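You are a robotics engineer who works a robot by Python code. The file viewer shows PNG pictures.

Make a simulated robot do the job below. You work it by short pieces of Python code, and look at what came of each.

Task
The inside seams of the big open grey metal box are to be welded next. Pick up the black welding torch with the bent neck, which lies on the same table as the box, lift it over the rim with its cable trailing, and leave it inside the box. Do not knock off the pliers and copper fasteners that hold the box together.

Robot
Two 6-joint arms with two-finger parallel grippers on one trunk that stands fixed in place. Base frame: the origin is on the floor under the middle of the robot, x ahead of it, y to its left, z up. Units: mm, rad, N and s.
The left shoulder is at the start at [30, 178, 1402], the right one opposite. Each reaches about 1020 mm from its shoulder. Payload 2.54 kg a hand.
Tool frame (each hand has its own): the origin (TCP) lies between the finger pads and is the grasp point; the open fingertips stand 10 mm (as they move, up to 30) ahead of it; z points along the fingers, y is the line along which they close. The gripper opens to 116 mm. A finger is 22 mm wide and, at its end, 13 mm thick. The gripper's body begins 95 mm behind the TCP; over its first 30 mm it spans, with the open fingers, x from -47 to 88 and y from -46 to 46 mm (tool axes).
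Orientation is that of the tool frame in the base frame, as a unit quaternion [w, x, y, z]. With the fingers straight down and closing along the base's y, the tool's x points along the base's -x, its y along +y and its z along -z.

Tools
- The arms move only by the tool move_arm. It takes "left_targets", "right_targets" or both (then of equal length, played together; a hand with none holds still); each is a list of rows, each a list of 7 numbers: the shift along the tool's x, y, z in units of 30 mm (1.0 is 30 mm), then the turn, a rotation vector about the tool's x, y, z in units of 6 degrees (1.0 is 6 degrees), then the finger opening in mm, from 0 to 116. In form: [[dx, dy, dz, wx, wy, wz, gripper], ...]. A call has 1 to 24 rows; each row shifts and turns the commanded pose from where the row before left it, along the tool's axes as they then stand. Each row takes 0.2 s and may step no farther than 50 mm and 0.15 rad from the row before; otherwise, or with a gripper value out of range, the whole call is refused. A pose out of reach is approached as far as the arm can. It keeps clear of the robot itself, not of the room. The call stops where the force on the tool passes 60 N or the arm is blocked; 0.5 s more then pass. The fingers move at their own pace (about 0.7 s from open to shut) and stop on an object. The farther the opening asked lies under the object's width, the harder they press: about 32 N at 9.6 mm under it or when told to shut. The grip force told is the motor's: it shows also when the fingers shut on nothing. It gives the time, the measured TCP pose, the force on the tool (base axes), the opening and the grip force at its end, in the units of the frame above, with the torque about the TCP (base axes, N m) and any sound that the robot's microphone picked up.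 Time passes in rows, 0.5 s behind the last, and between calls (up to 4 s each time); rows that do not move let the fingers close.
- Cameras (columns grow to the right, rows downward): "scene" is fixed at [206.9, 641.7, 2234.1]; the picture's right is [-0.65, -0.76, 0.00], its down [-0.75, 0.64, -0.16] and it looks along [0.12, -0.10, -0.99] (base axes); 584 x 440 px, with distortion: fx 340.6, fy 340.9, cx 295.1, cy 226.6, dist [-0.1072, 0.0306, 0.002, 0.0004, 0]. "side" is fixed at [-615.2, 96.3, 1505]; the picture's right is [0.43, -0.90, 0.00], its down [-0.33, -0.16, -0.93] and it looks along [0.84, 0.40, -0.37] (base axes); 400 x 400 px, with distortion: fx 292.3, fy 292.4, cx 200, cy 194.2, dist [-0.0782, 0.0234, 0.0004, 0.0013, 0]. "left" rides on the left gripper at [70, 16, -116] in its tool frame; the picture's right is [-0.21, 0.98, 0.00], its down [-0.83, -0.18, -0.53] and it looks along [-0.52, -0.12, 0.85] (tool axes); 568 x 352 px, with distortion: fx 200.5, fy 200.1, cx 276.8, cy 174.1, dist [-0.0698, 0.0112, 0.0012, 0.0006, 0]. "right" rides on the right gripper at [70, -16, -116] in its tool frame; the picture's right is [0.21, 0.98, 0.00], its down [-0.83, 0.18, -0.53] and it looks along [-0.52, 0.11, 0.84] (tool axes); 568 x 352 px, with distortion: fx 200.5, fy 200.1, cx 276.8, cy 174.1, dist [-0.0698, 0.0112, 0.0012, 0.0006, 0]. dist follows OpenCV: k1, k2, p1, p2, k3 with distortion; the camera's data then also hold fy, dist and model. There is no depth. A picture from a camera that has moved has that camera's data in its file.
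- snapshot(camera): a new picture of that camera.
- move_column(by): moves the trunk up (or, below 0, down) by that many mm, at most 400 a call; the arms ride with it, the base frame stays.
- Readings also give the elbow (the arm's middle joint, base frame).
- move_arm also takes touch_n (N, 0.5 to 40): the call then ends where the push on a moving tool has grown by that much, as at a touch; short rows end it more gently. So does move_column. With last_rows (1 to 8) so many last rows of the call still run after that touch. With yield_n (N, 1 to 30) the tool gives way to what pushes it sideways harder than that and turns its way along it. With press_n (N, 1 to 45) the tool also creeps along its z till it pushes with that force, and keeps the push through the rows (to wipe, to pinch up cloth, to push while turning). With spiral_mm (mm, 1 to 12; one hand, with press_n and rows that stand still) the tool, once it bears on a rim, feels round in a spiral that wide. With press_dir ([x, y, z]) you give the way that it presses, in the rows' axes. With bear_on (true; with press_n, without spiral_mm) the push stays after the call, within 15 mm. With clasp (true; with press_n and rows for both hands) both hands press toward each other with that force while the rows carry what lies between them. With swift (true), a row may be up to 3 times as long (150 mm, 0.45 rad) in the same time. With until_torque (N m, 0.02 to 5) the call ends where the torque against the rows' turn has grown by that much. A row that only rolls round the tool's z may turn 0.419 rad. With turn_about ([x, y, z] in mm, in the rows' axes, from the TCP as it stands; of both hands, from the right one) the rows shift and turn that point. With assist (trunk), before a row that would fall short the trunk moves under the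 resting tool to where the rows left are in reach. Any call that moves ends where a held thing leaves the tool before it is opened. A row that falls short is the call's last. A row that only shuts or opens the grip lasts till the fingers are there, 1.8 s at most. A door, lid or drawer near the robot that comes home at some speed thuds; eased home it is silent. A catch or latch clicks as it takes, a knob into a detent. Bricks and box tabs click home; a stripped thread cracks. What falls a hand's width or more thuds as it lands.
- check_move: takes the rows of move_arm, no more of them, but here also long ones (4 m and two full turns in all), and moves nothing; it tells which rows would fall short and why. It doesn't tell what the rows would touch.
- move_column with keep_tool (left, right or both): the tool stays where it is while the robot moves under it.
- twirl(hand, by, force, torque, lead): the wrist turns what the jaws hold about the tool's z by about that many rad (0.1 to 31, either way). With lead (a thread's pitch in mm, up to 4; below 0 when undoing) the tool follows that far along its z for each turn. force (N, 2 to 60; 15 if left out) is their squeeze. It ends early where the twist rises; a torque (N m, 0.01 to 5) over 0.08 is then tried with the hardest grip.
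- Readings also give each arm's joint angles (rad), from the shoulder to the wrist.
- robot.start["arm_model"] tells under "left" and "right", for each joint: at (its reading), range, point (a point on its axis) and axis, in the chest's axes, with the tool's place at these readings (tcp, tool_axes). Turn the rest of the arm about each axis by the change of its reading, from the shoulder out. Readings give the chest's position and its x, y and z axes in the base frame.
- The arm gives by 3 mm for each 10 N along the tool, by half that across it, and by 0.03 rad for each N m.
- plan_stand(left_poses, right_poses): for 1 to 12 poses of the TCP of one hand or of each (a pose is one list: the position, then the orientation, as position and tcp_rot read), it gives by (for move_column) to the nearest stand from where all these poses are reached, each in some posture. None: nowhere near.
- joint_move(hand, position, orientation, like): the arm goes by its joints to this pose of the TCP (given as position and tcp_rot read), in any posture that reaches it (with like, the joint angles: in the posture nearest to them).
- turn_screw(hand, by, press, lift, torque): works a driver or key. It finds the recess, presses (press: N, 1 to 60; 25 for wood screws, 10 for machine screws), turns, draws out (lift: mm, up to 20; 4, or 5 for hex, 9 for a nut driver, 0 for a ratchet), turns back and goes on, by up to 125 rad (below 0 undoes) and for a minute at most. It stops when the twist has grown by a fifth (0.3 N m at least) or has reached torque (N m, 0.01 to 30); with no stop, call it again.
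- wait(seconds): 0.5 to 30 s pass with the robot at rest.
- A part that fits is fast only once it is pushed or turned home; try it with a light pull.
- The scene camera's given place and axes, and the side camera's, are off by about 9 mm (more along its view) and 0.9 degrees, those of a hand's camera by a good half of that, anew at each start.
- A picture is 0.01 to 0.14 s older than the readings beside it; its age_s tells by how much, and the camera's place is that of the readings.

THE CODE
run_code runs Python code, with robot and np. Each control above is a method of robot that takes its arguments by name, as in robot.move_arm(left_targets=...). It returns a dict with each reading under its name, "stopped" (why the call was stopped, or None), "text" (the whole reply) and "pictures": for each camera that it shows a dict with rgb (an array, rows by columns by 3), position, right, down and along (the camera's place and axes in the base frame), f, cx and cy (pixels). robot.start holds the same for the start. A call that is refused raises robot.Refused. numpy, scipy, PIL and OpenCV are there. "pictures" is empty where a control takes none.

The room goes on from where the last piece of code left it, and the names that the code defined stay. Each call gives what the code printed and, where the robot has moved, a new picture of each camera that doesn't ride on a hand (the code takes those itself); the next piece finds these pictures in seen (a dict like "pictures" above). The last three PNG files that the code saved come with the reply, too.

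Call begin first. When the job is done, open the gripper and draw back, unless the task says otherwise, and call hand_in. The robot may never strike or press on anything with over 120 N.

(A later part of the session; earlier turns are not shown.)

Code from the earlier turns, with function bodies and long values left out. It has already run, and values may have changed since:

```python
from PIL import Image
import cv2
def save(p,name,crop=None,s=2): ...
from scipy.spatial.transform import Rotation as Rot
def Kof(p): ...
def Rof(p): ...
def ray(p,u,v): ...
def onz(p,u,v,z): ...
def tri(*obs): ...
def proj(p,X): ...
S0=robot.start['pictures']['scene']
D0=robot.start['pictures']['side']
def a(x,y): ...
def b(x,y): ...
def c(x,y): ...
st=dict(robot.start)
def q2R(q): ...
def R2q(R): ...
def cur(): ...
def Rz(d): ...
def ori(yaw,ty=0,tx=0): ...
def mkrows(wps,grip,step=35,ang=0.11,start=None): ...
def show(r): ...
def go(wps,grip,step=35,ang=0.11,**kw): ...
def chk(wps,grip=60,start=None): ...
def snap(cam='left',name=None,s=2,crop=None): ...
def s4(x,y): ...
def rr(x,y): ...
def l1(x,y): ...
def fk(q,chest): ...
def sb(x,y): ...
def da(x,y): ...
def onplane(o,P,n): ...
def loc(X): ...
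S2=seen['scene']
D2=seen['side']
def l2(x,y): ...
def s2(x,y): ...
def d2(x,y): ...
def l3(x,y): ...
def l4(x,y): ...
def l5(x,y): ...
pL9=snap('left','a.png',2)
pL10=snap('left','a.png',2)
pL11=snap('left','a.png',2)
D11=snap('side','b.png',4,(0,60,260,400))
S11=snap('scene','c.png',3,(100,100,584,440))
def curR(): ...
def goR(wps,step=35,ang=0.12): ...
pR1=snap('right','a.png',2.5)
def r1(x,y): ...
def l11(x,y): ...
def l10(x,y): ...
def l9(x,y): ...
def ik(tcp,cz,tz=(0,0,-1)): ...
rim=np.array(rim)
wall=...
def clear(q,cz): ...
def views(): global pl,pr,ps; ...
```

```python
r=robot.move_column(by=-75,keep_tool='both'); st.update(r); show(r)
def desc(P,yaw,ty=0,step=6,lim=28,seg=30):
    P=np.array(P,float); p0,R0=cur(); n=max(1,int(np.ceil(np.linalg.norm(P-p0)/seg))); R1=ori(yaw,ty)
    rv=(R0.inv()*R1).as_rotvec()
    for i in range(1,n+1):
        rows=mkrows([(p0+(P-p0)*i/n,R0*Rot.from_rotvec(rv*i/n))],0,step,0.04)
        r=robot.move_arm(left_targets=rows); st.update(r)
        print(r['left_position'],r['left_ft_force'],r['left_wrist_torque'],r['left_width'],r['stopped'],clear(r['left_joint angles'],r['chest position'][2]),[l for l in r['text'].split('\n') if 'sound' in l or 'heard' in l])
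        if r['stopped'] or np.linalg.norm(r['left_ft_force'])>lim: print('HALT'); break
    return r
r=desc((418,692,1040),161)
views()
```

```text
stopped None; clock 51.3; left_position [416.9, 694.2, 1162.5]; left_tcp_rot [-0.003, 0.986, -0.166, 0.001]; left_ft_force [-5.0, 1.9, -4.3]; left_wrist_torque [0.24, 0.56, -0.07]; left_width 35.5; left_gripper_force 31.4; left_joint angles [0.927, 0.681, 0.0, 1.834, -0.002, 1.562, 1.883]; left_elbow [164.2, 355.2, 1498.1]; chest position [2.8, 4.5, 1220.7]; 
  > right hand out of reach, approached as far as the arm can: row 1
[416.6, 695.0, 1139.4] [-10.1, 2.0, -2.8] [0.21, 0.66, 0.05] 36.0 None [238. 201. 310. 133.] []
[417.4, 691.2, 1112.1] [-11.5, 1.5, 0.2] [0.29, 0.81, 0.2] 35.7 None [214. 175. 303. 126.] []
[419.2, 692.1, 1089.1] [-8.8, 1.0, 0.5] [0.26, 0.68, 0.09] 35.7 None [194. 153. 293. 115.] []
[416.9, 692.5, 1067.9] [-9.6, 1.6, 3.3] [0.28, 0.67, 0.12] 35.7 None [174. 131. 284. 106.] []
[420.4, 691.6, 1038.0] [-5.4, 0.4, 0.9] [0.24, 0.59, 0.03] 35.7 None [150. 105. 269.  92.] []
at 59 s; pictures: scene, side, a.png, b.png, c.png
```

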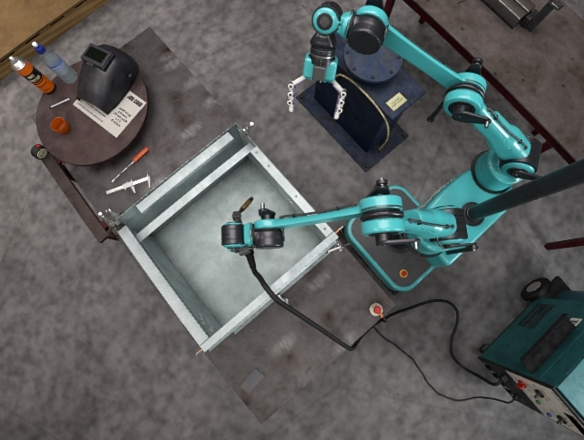

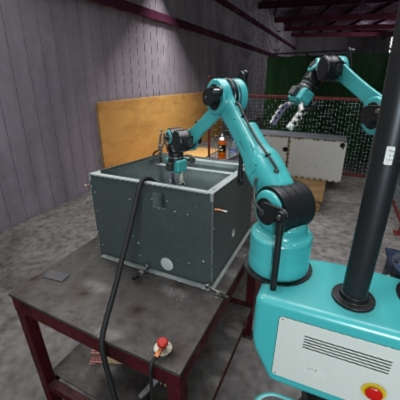

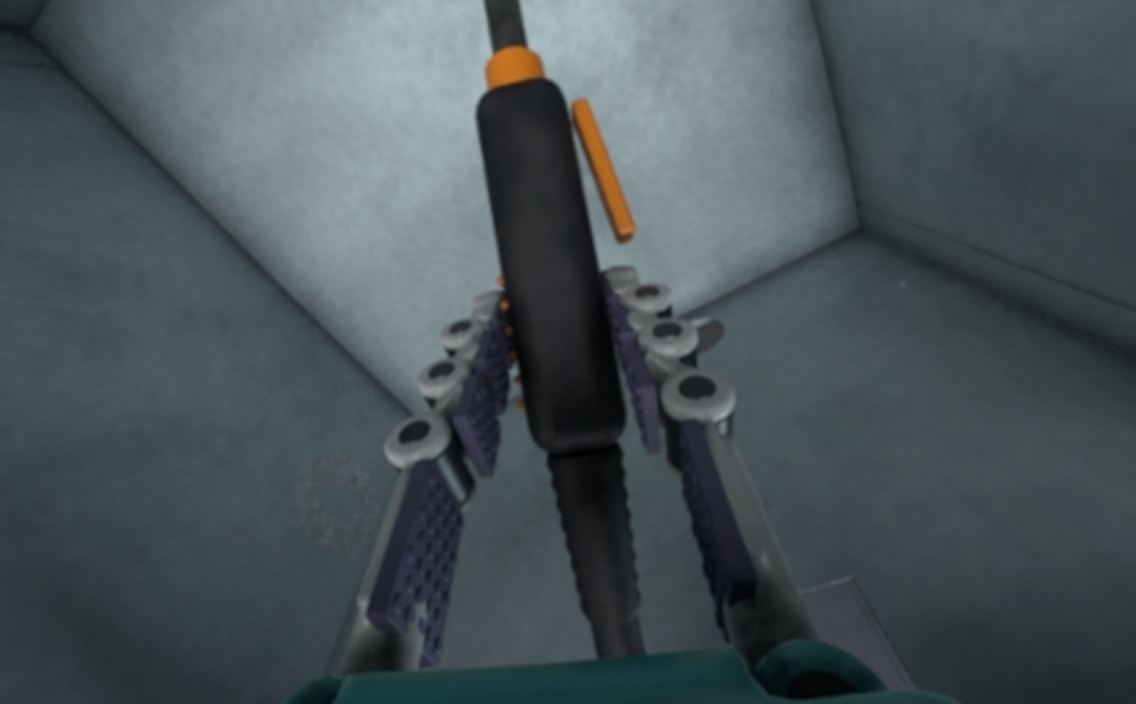

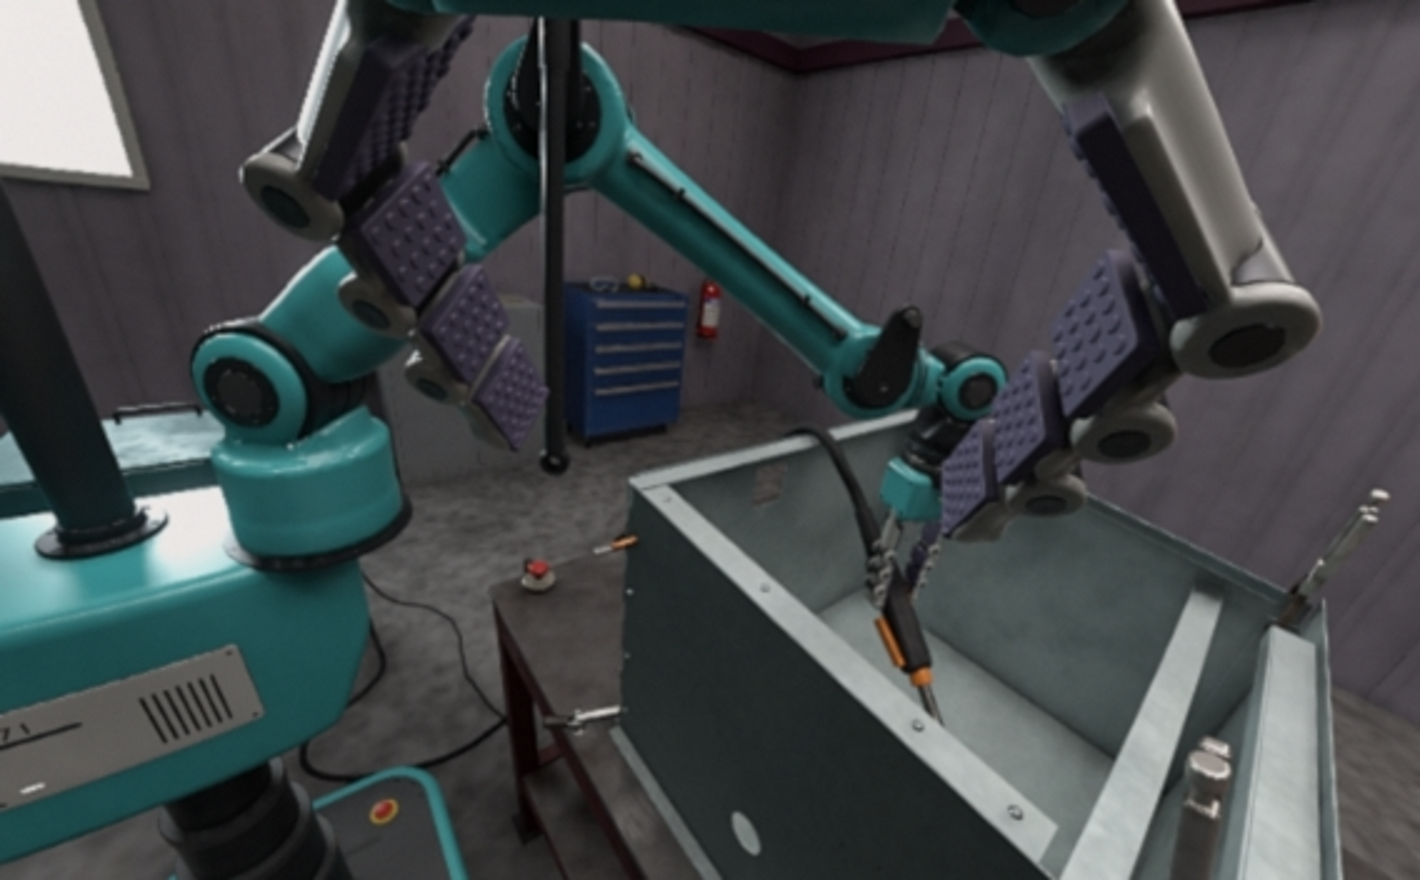

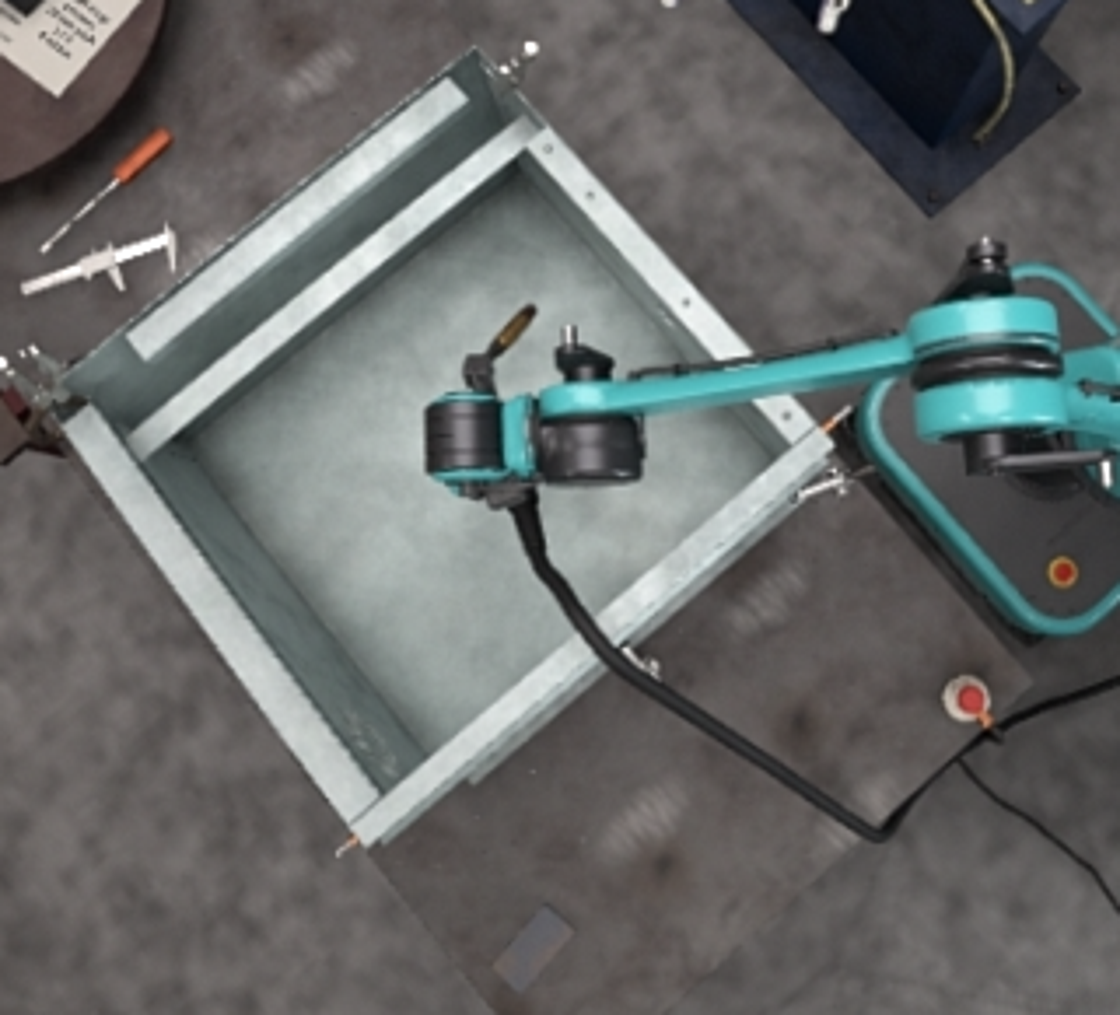

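```python
print('floor corners',onz(pl,30/2,35/2,753).round(),onz(pl,861/2,228/2,753).round())
r=robot.move_column(by=-45,keep_tool='left'); st.update(r); show(r)
r=desc((500,700,985),163)
views()
```

```text
floor corners [771. 999. 753.] [226. 440. 753.]
stopped None; clock 60.6; left_position [420.6, 691.8, 1038.0]; left_tcp_rot [0.002, 0.986, -0.168, 0.001]; left_ft_force [-5.6, 0.6, 0.7]; left_wrist_torque [0.21, 0.6, 0.04]; left_width 35.7; left_gripper_force 31.6; left_joint angles [0.923, 0.78, 0.0, 2.025, 0.002, 1.571, 1.881]; left_elbow [180.9, 377.2, 1429.5]; chest position [1.9, 2.2, 1178.3]; 
[442.4, 692.6, 1024.9] [-5.8, 1.3, 0.3] [0.23, 0.5, 0.09] 35.7 None [151. 102. 231.  75.] []
[458.1, 697.3, 1012.7] [-8.7, -0.4, 1.4] [0.24, 0.43, 0.2] 35.7 None [143. 102. 212.  60.] []
[479.7, 698.1, 997.2] [-8.7, -0.7, 1.3] [0.26, 0.46, 0.2] 35.7 None [132. 101. 191.  47.] []
[499.7, 700.7, 986.4] [-11.8, 0.3, 3.4] [0.33, 0.4, 0.32] 35.7 None [122.  94. 173.  43.] []
at 67 s; pictures: scene, side, a.png, b.png, c.png
```

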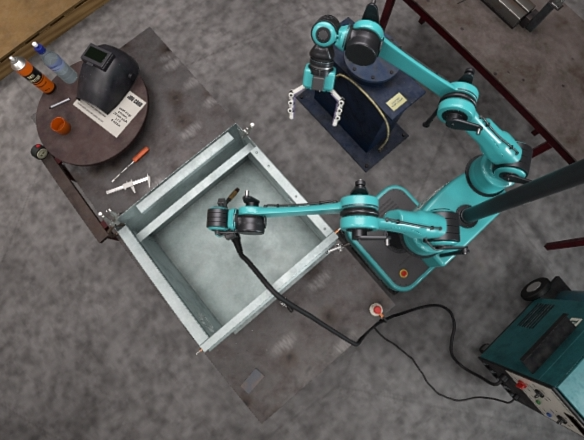

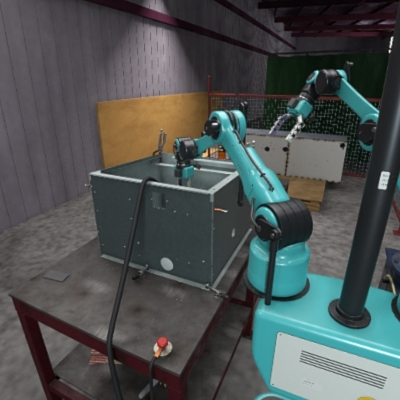

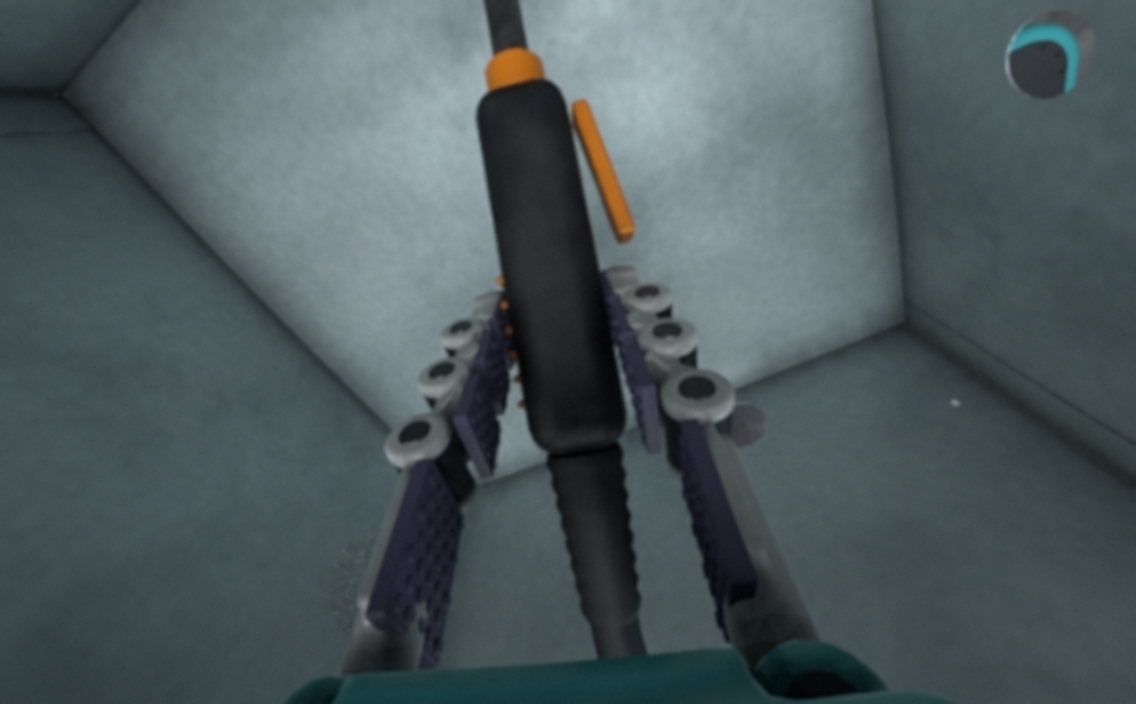

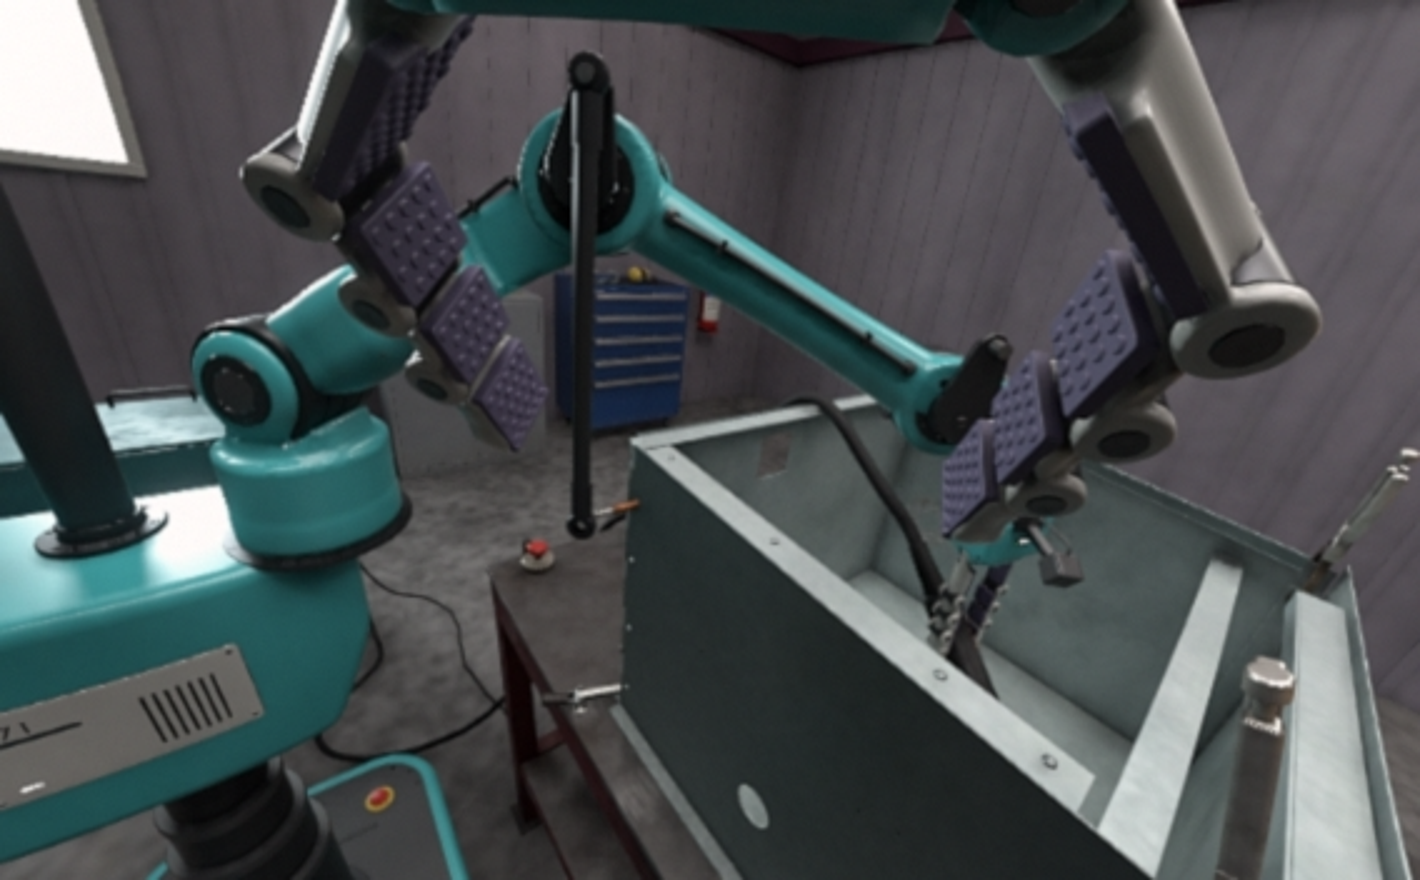

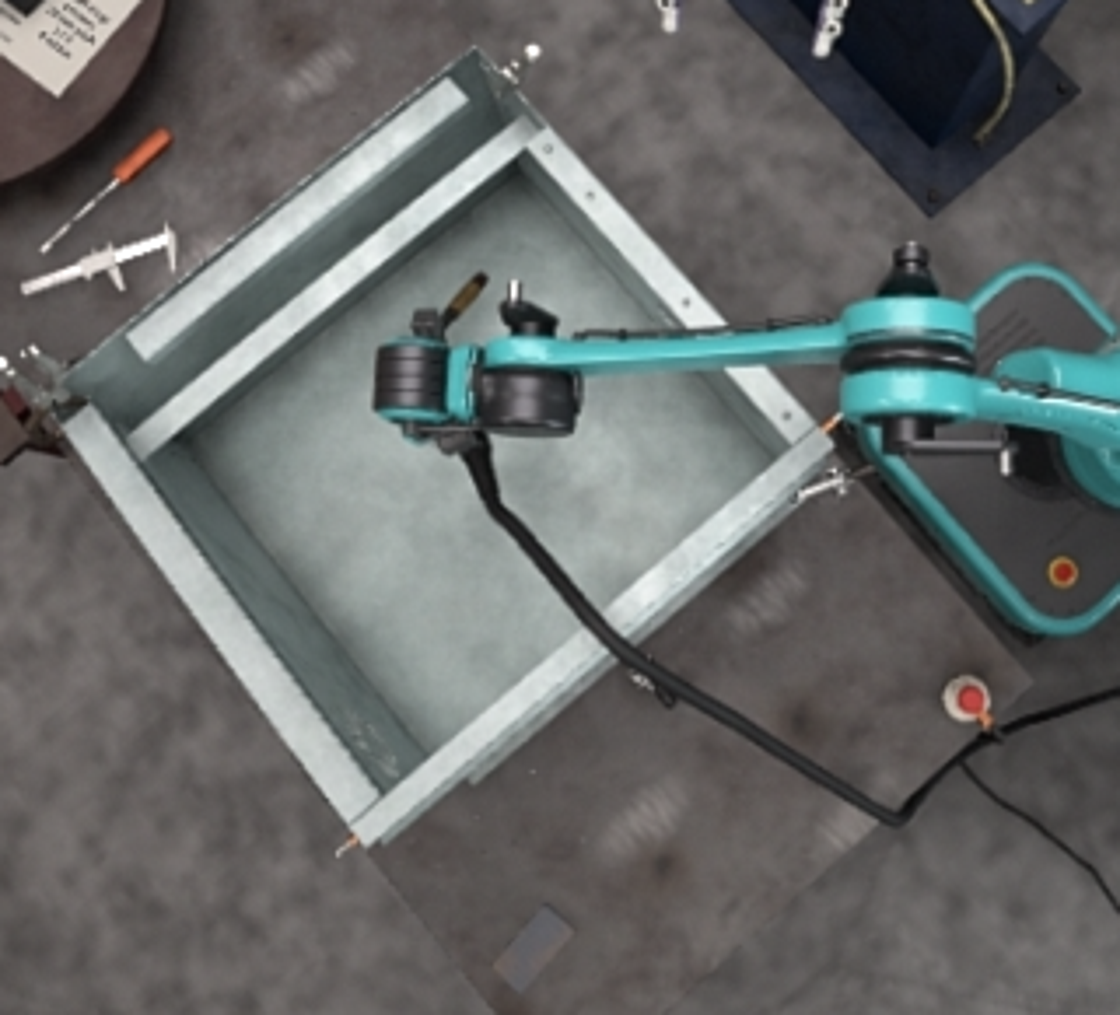

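```python
r=desc((515,700,925),166,seg=20)
r=desc((505,700,895),166,seg=15,step=5)
views()
```

```text
[505.2, 699.6, 968.8] [-6.1, 0.2, 0.2] [0.25, 0.37, 0.16] 35.7 None [110.  84. 162.  42.] []
[507.9, 700.1, 958.7] [-9.6, 0.6, 2.6] [0.25, 0.54, 0.16] 35.7 None [101.  76. 154.  42.] []
[510.6, 699.2, 939.2] [-9.3, 0.9, 3.4] [0.24, 0.64, 0.2] 35.7 None [ 88.  68. 143.  44.] []
[516.2, 701.3, 924.9] [-10.0, -0.4, 4.6] [0.25, 0.73, 0.17] 35.7 None [ 79.  64. 131.  47.] []
[510.9, 700.5, 920.6] [-11.9, 2.5, 12.5] [-0.01, 0.06, 0.49] 35.7 None [ 76.  65. 131.  44.] []
[509.9, 699.6, 904.1] [-9.9, 2.0, 12.8] [-0.2, -0.05, 0.41] 35.7 None [ 66.  61. 120.  47.] []
[505.6, 700.8, 896.2] [-9.6, 1.8, 18.3] [-0.44, -0.19, 0.47] 35.7 None [ 61.  59. 119.  46.] []
at 76 s; pictures: scene, side, a.png, b.png, c.png
```

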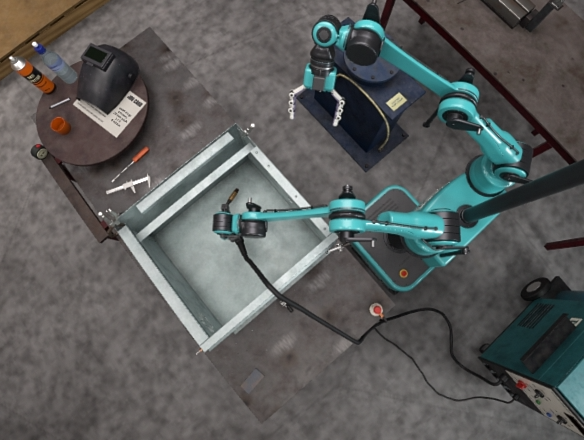

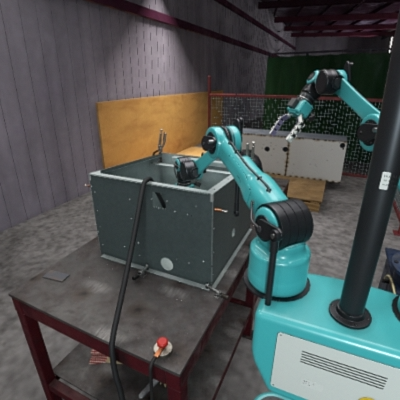

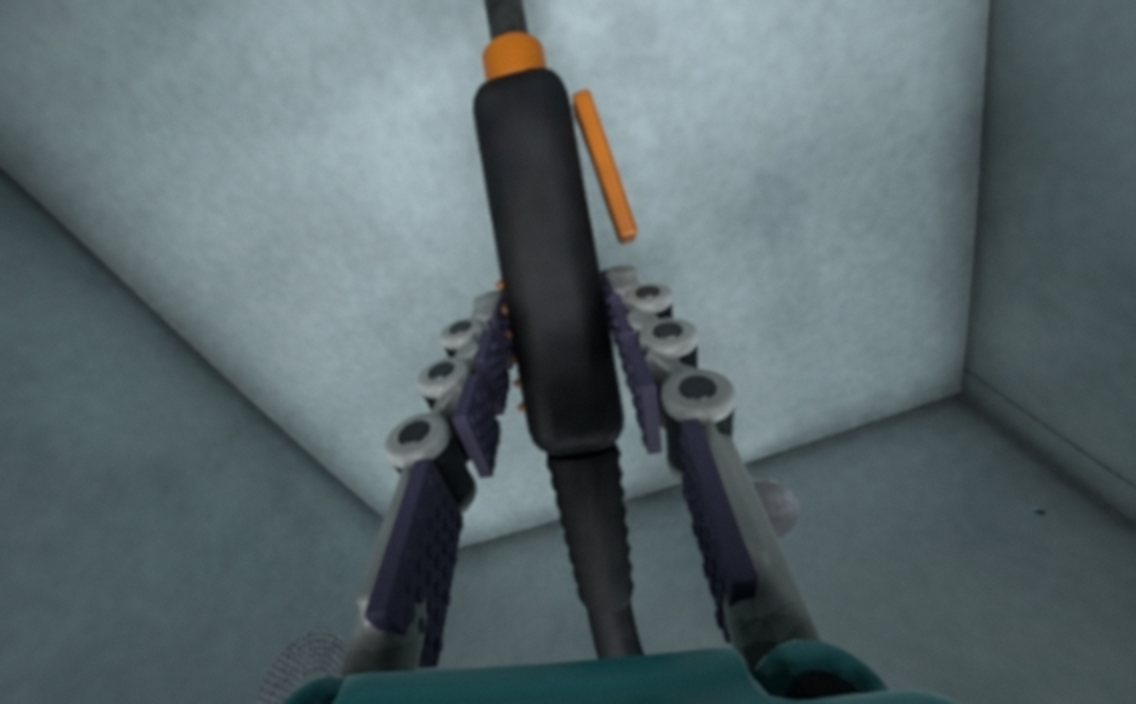

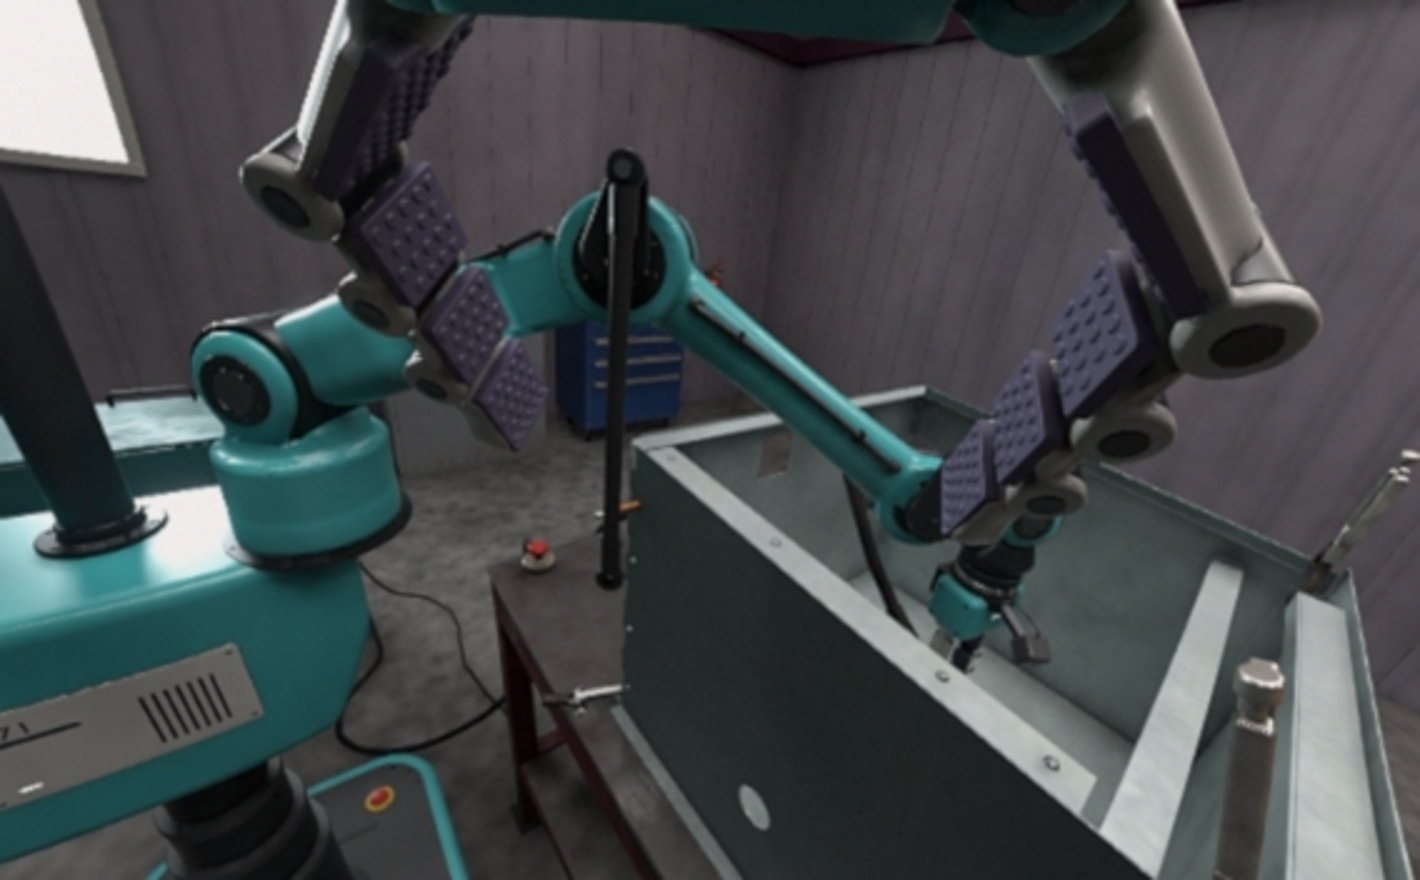

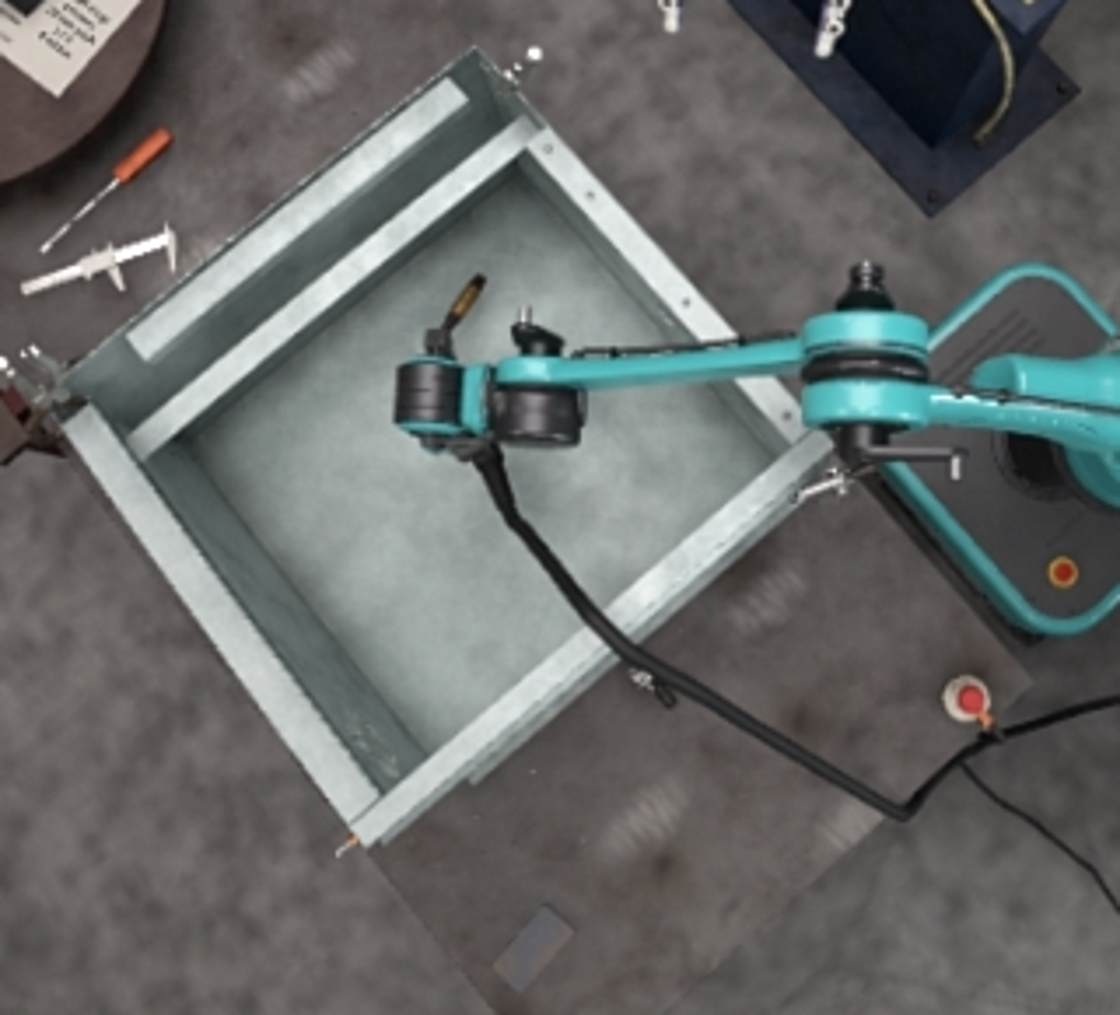

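```python
ims=[S0,S2,S11,ps]
def strip(ims,crops,s,name):
    rows=[]
    for cr in crops:
        rows.append(np.hstack([np.array(Image.fromarray(p['rgb']).crop(cr).resize(((cr[2]-cr[0])*s,(cr[3]-cr[1])*s),Image.BICUBIC)) for p in ims]))
    Image.fromarray(np.vstack(rows)).save(name)
strip(ims,[(230,110,266,146),(92,200,128,236)],9,'a.png')
strip([D0,D2,D11,seen['side']],[(144,122,180,166),(232,132,268,176)],9,'b.png')
```

```text
at 76 s; pictures: a.png, b.png
```

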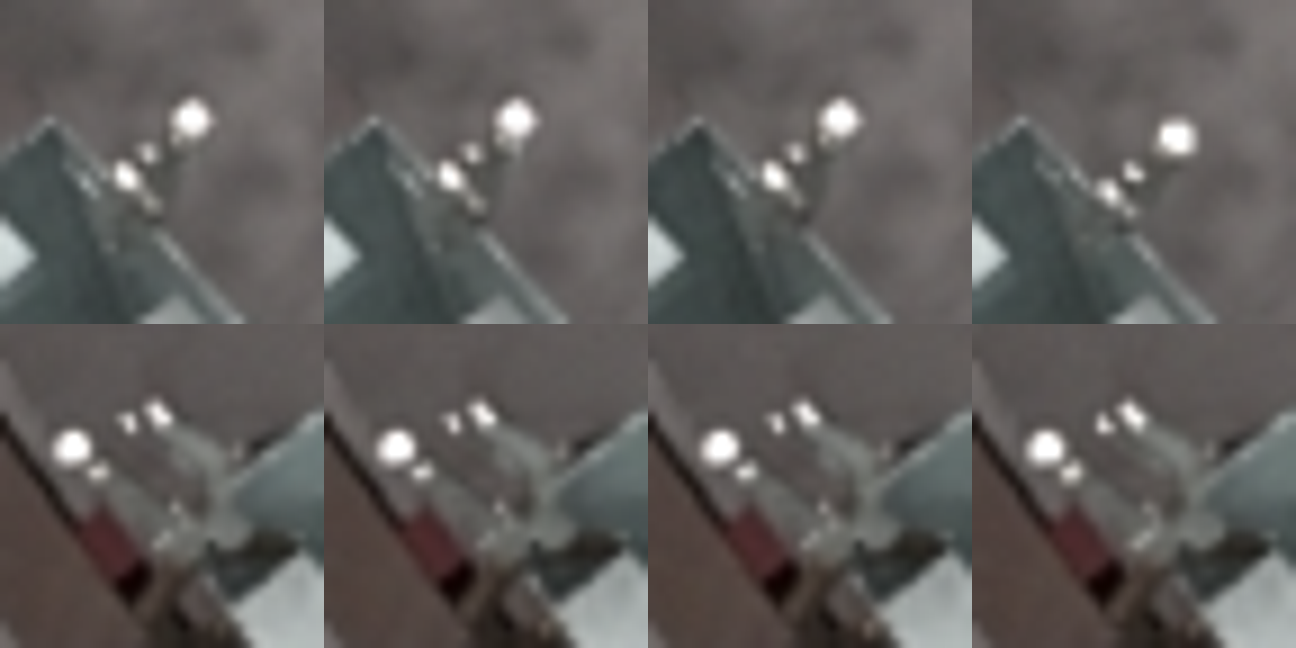

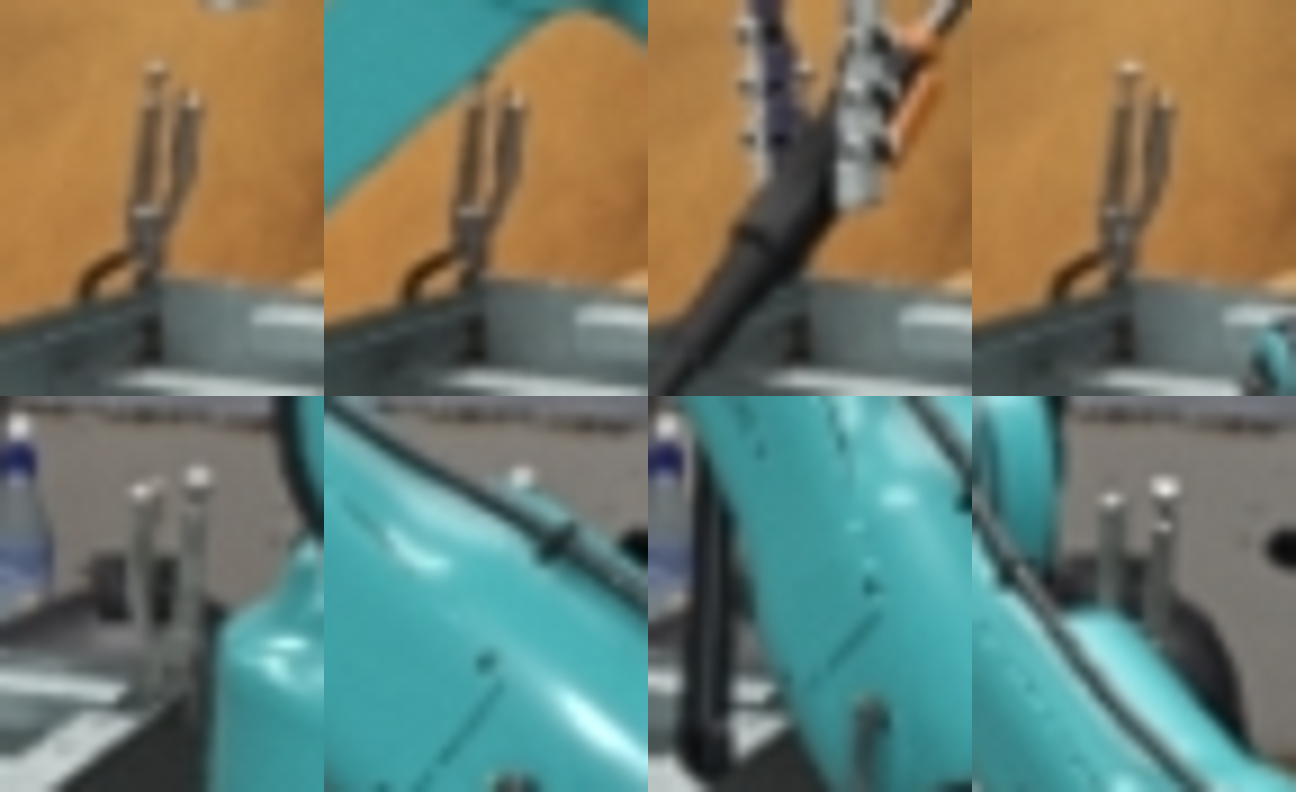

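```python
print(st['right_ft_force'],st['right_position'])
def gray(p): return cv2.cvtColor(p['rgb'],cv2.COLOR_RGB2GRAY).astype(np.float32)
def track(p0,p1,u,v,h=9,m=14):
    g0,g1=gray(p0),gray(p1); T=g0[v-h:v+h+1,u-h:u+h+1]
    S=g1[max(0,v-h-m):v+h+m+1,max(0,u-h-m):u+h+m+1]; C=cv2.matchTemplate(S,T,cv2.TM_CCOEFF_NORMED)
    j,i=np.unravel_index(C.argmax(),C.shape); i=min(max(i,1),C.shape[1]-2); j=min(max(j,1),C.shape[0]-2)
    f=lambda a_,b_,c_:(a_-c_)/(2*(a_-2*b_+c_))
    return np.round([i+f(*C[j,i-1:i+2])+max(0,u-h-m)-(u-h),j+f(*C[j-1:j+2,i])+max(0,v-h-m)-(v-h)],2)
prA=pr
uvP=(int(568-1260/2.5),int(352-680/2.5)); uvH=(int(568-1050/2.5),int(352-763/2.5))
def pli():
    p=snap('right'); print('pliers',track(prA,p,*uvP),'box hole',track(prA,p,*uvH),'t',st['clock']); return p
pli()
r=robot.wait(seconds=3); st.update(r); show(r)
p=pli()
Image.fromarray(p['rgb']).rotate(180).crop((400,140,568,352)).resize((840,1060),Image.BICUBIC).save('a.png')
```

```text
[-0.8, 0.7, 0.1] [539.5, 290.2, 1295.1]
pliers [ 0.06 -0.  ] box hole [ 0.03 -0.04] t 75.5
stopped None; clock 78.5; left_position [505.3, 700.5, 895.9]; left_tcp_rot [0.0, 0.992, -0.122, 0.001]; left_ft_force [-9.1, 1.7, 16.9]; left_wrist_torque [-0.39, -0.17, 0.48]; left_width 35.7; left_gripper_force 31.5; left_joint angles [0.834, 1.171, 0.0, 2.124, 0.002, 1.569, 2.063]; left_elbow [247.5, 420.7, 1315.5]; chest position [0.9, 1.8, 1176.3]; 
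pliers [1.75 0.26] box hole [ 0.07 -0.11] t 78.5
at 79 s; pictures: scene, side, a.png
```

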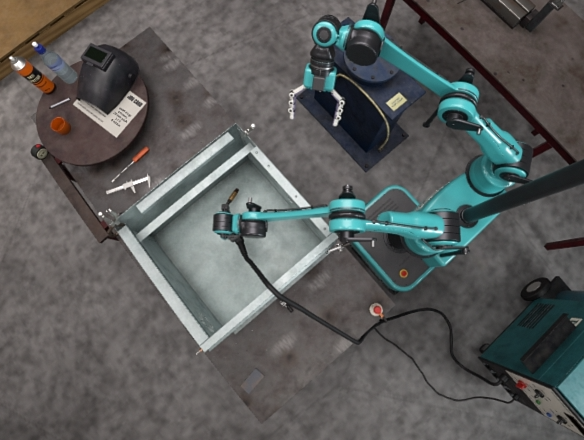

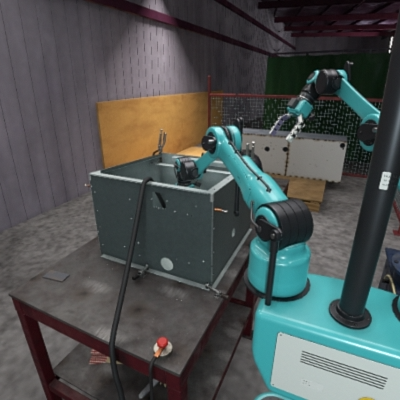

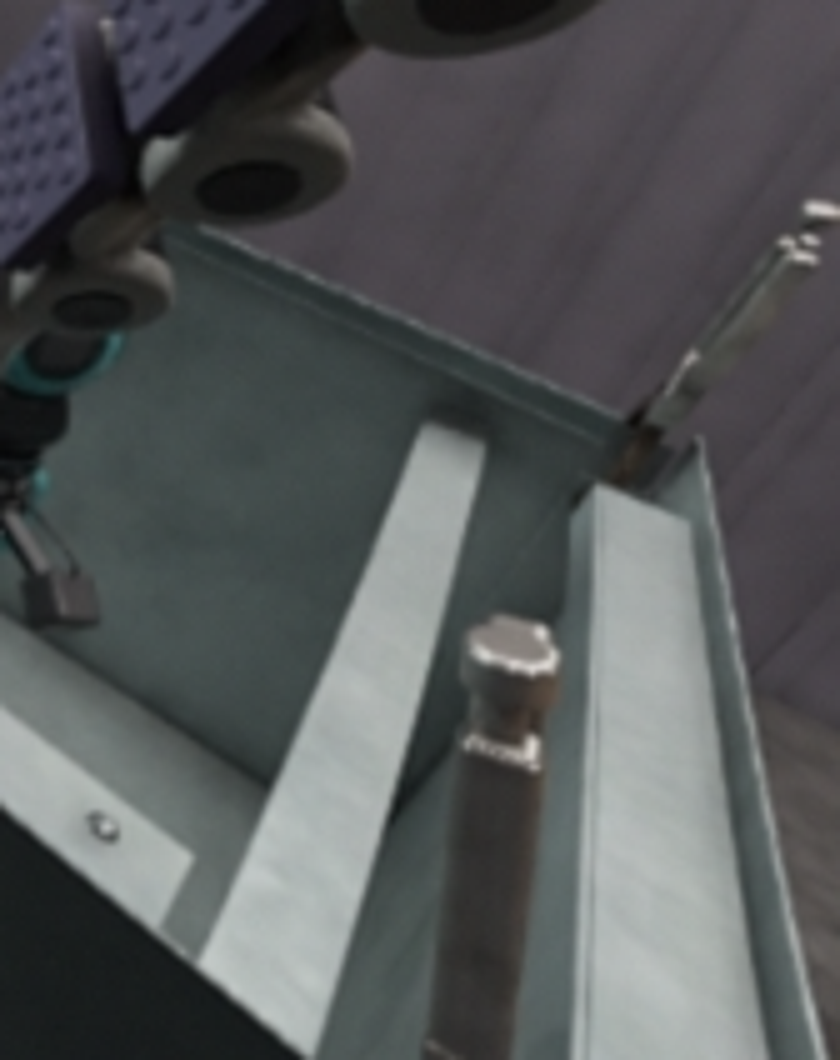

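```python
r=go([((470,702,850),ori(166)),((446,705,817),ori(166)),((435,708,796),ori(166))],0,step=9)
print(clear(r['left_joint angles'],r['chest position'][2]))
pli()
views()
```

```text
stopped None; clock 82.1; left_position [438.9, 707.5, 799.8]; left_tcp_rot [0.004, 0.992, -0.128, 0.005]; left_ft_force [-0.2, -3.1, 23.3]; left_wrist_torque [-0.65, -0.33, 0.04]; left_width 36.2; left_gripper_force 31.3; left_joint angles [0.92, 1.279, 0.0, 2.361, 0.014, 1.573, 1.965]; left_elbow [235.3, 448.1, 1278.3]; chest position [2.7, -0.1, 1177.0]; 
  > left joints allow a turn about the tool's z of: [4.887, -1.047]
[23. 68. 84. 18.]
pliers [4.72 1.41] box hole [0.84 0.85] t 82.1
at 83 s; pictures: scene, side, a.png, b.png, c.png
```

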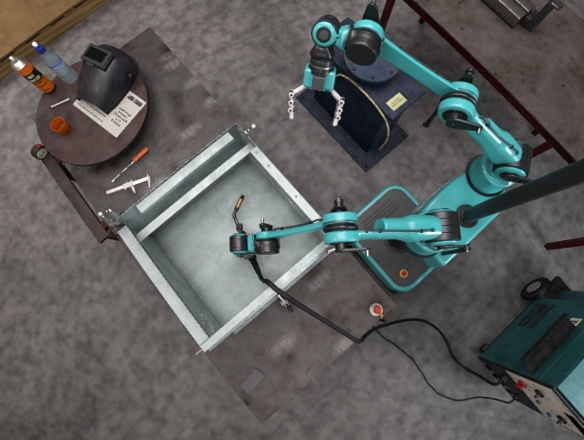

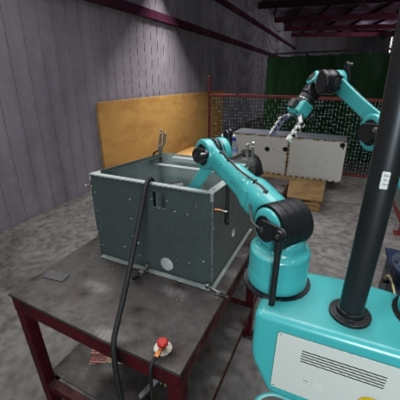

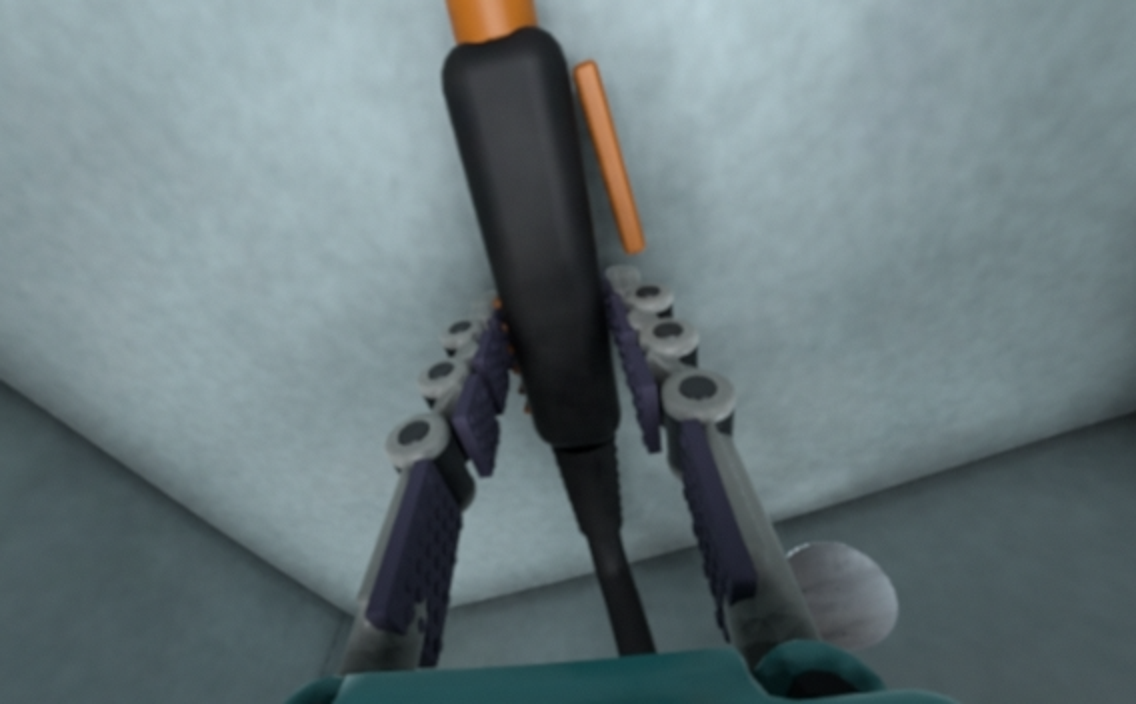

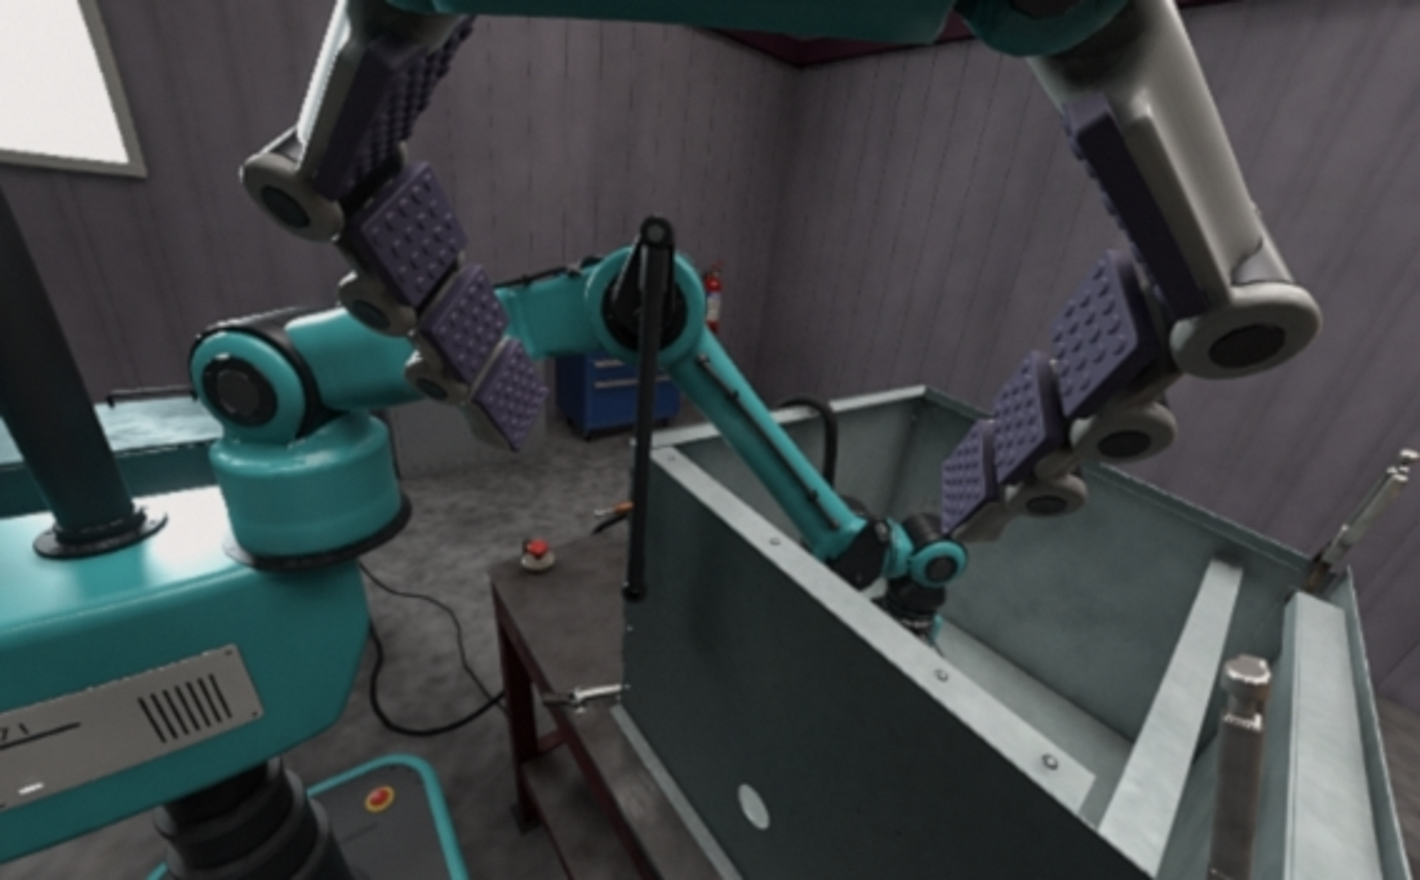

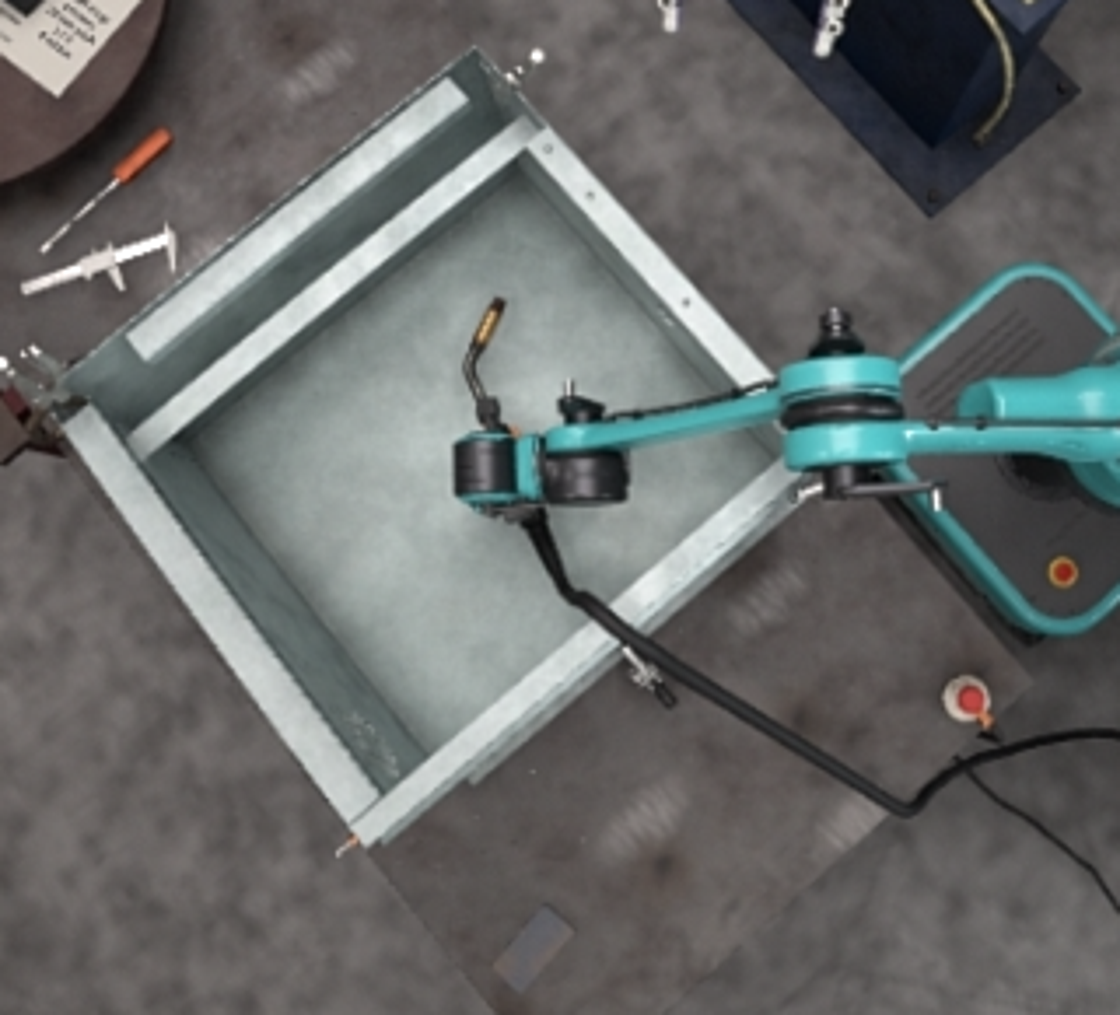

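```python
r=robot.move_arm(left_targets=[[0,0,0,0,0,0,33],[0,0,0,0,0,0,42],[0,0,0,0,0,0,84]]); st.update(r); show(r)
pli()
views()
```

```text
stopped None; clock 85.8; left_position [438.9, 709.4, 801.3]; left_tcp_rot [0.004, 0.991, -0.13, -0.006]; left_ft_force [0.2, -0.2, -2.0]; left_wrist_torque [0.01, 0.0, 0.0]; left_width 84.0; left_gripper_force 0.3; left_joint angles [0.913, 1.272, 0.0, 2.354, -0.005, 1.58, 1.97]; left_elbow [236.5, 445.8, 1282.6]; chest position [4.8, 3.7, 1177.2]; 
  > left joints allow a turn about the tool's z of: [4.887, -1.047]
pliers [7.55 2.15] box hole [1.4  0.69] t 85.8
at 86 s; pictures: scene, side, a.png, b.png, c.png
```

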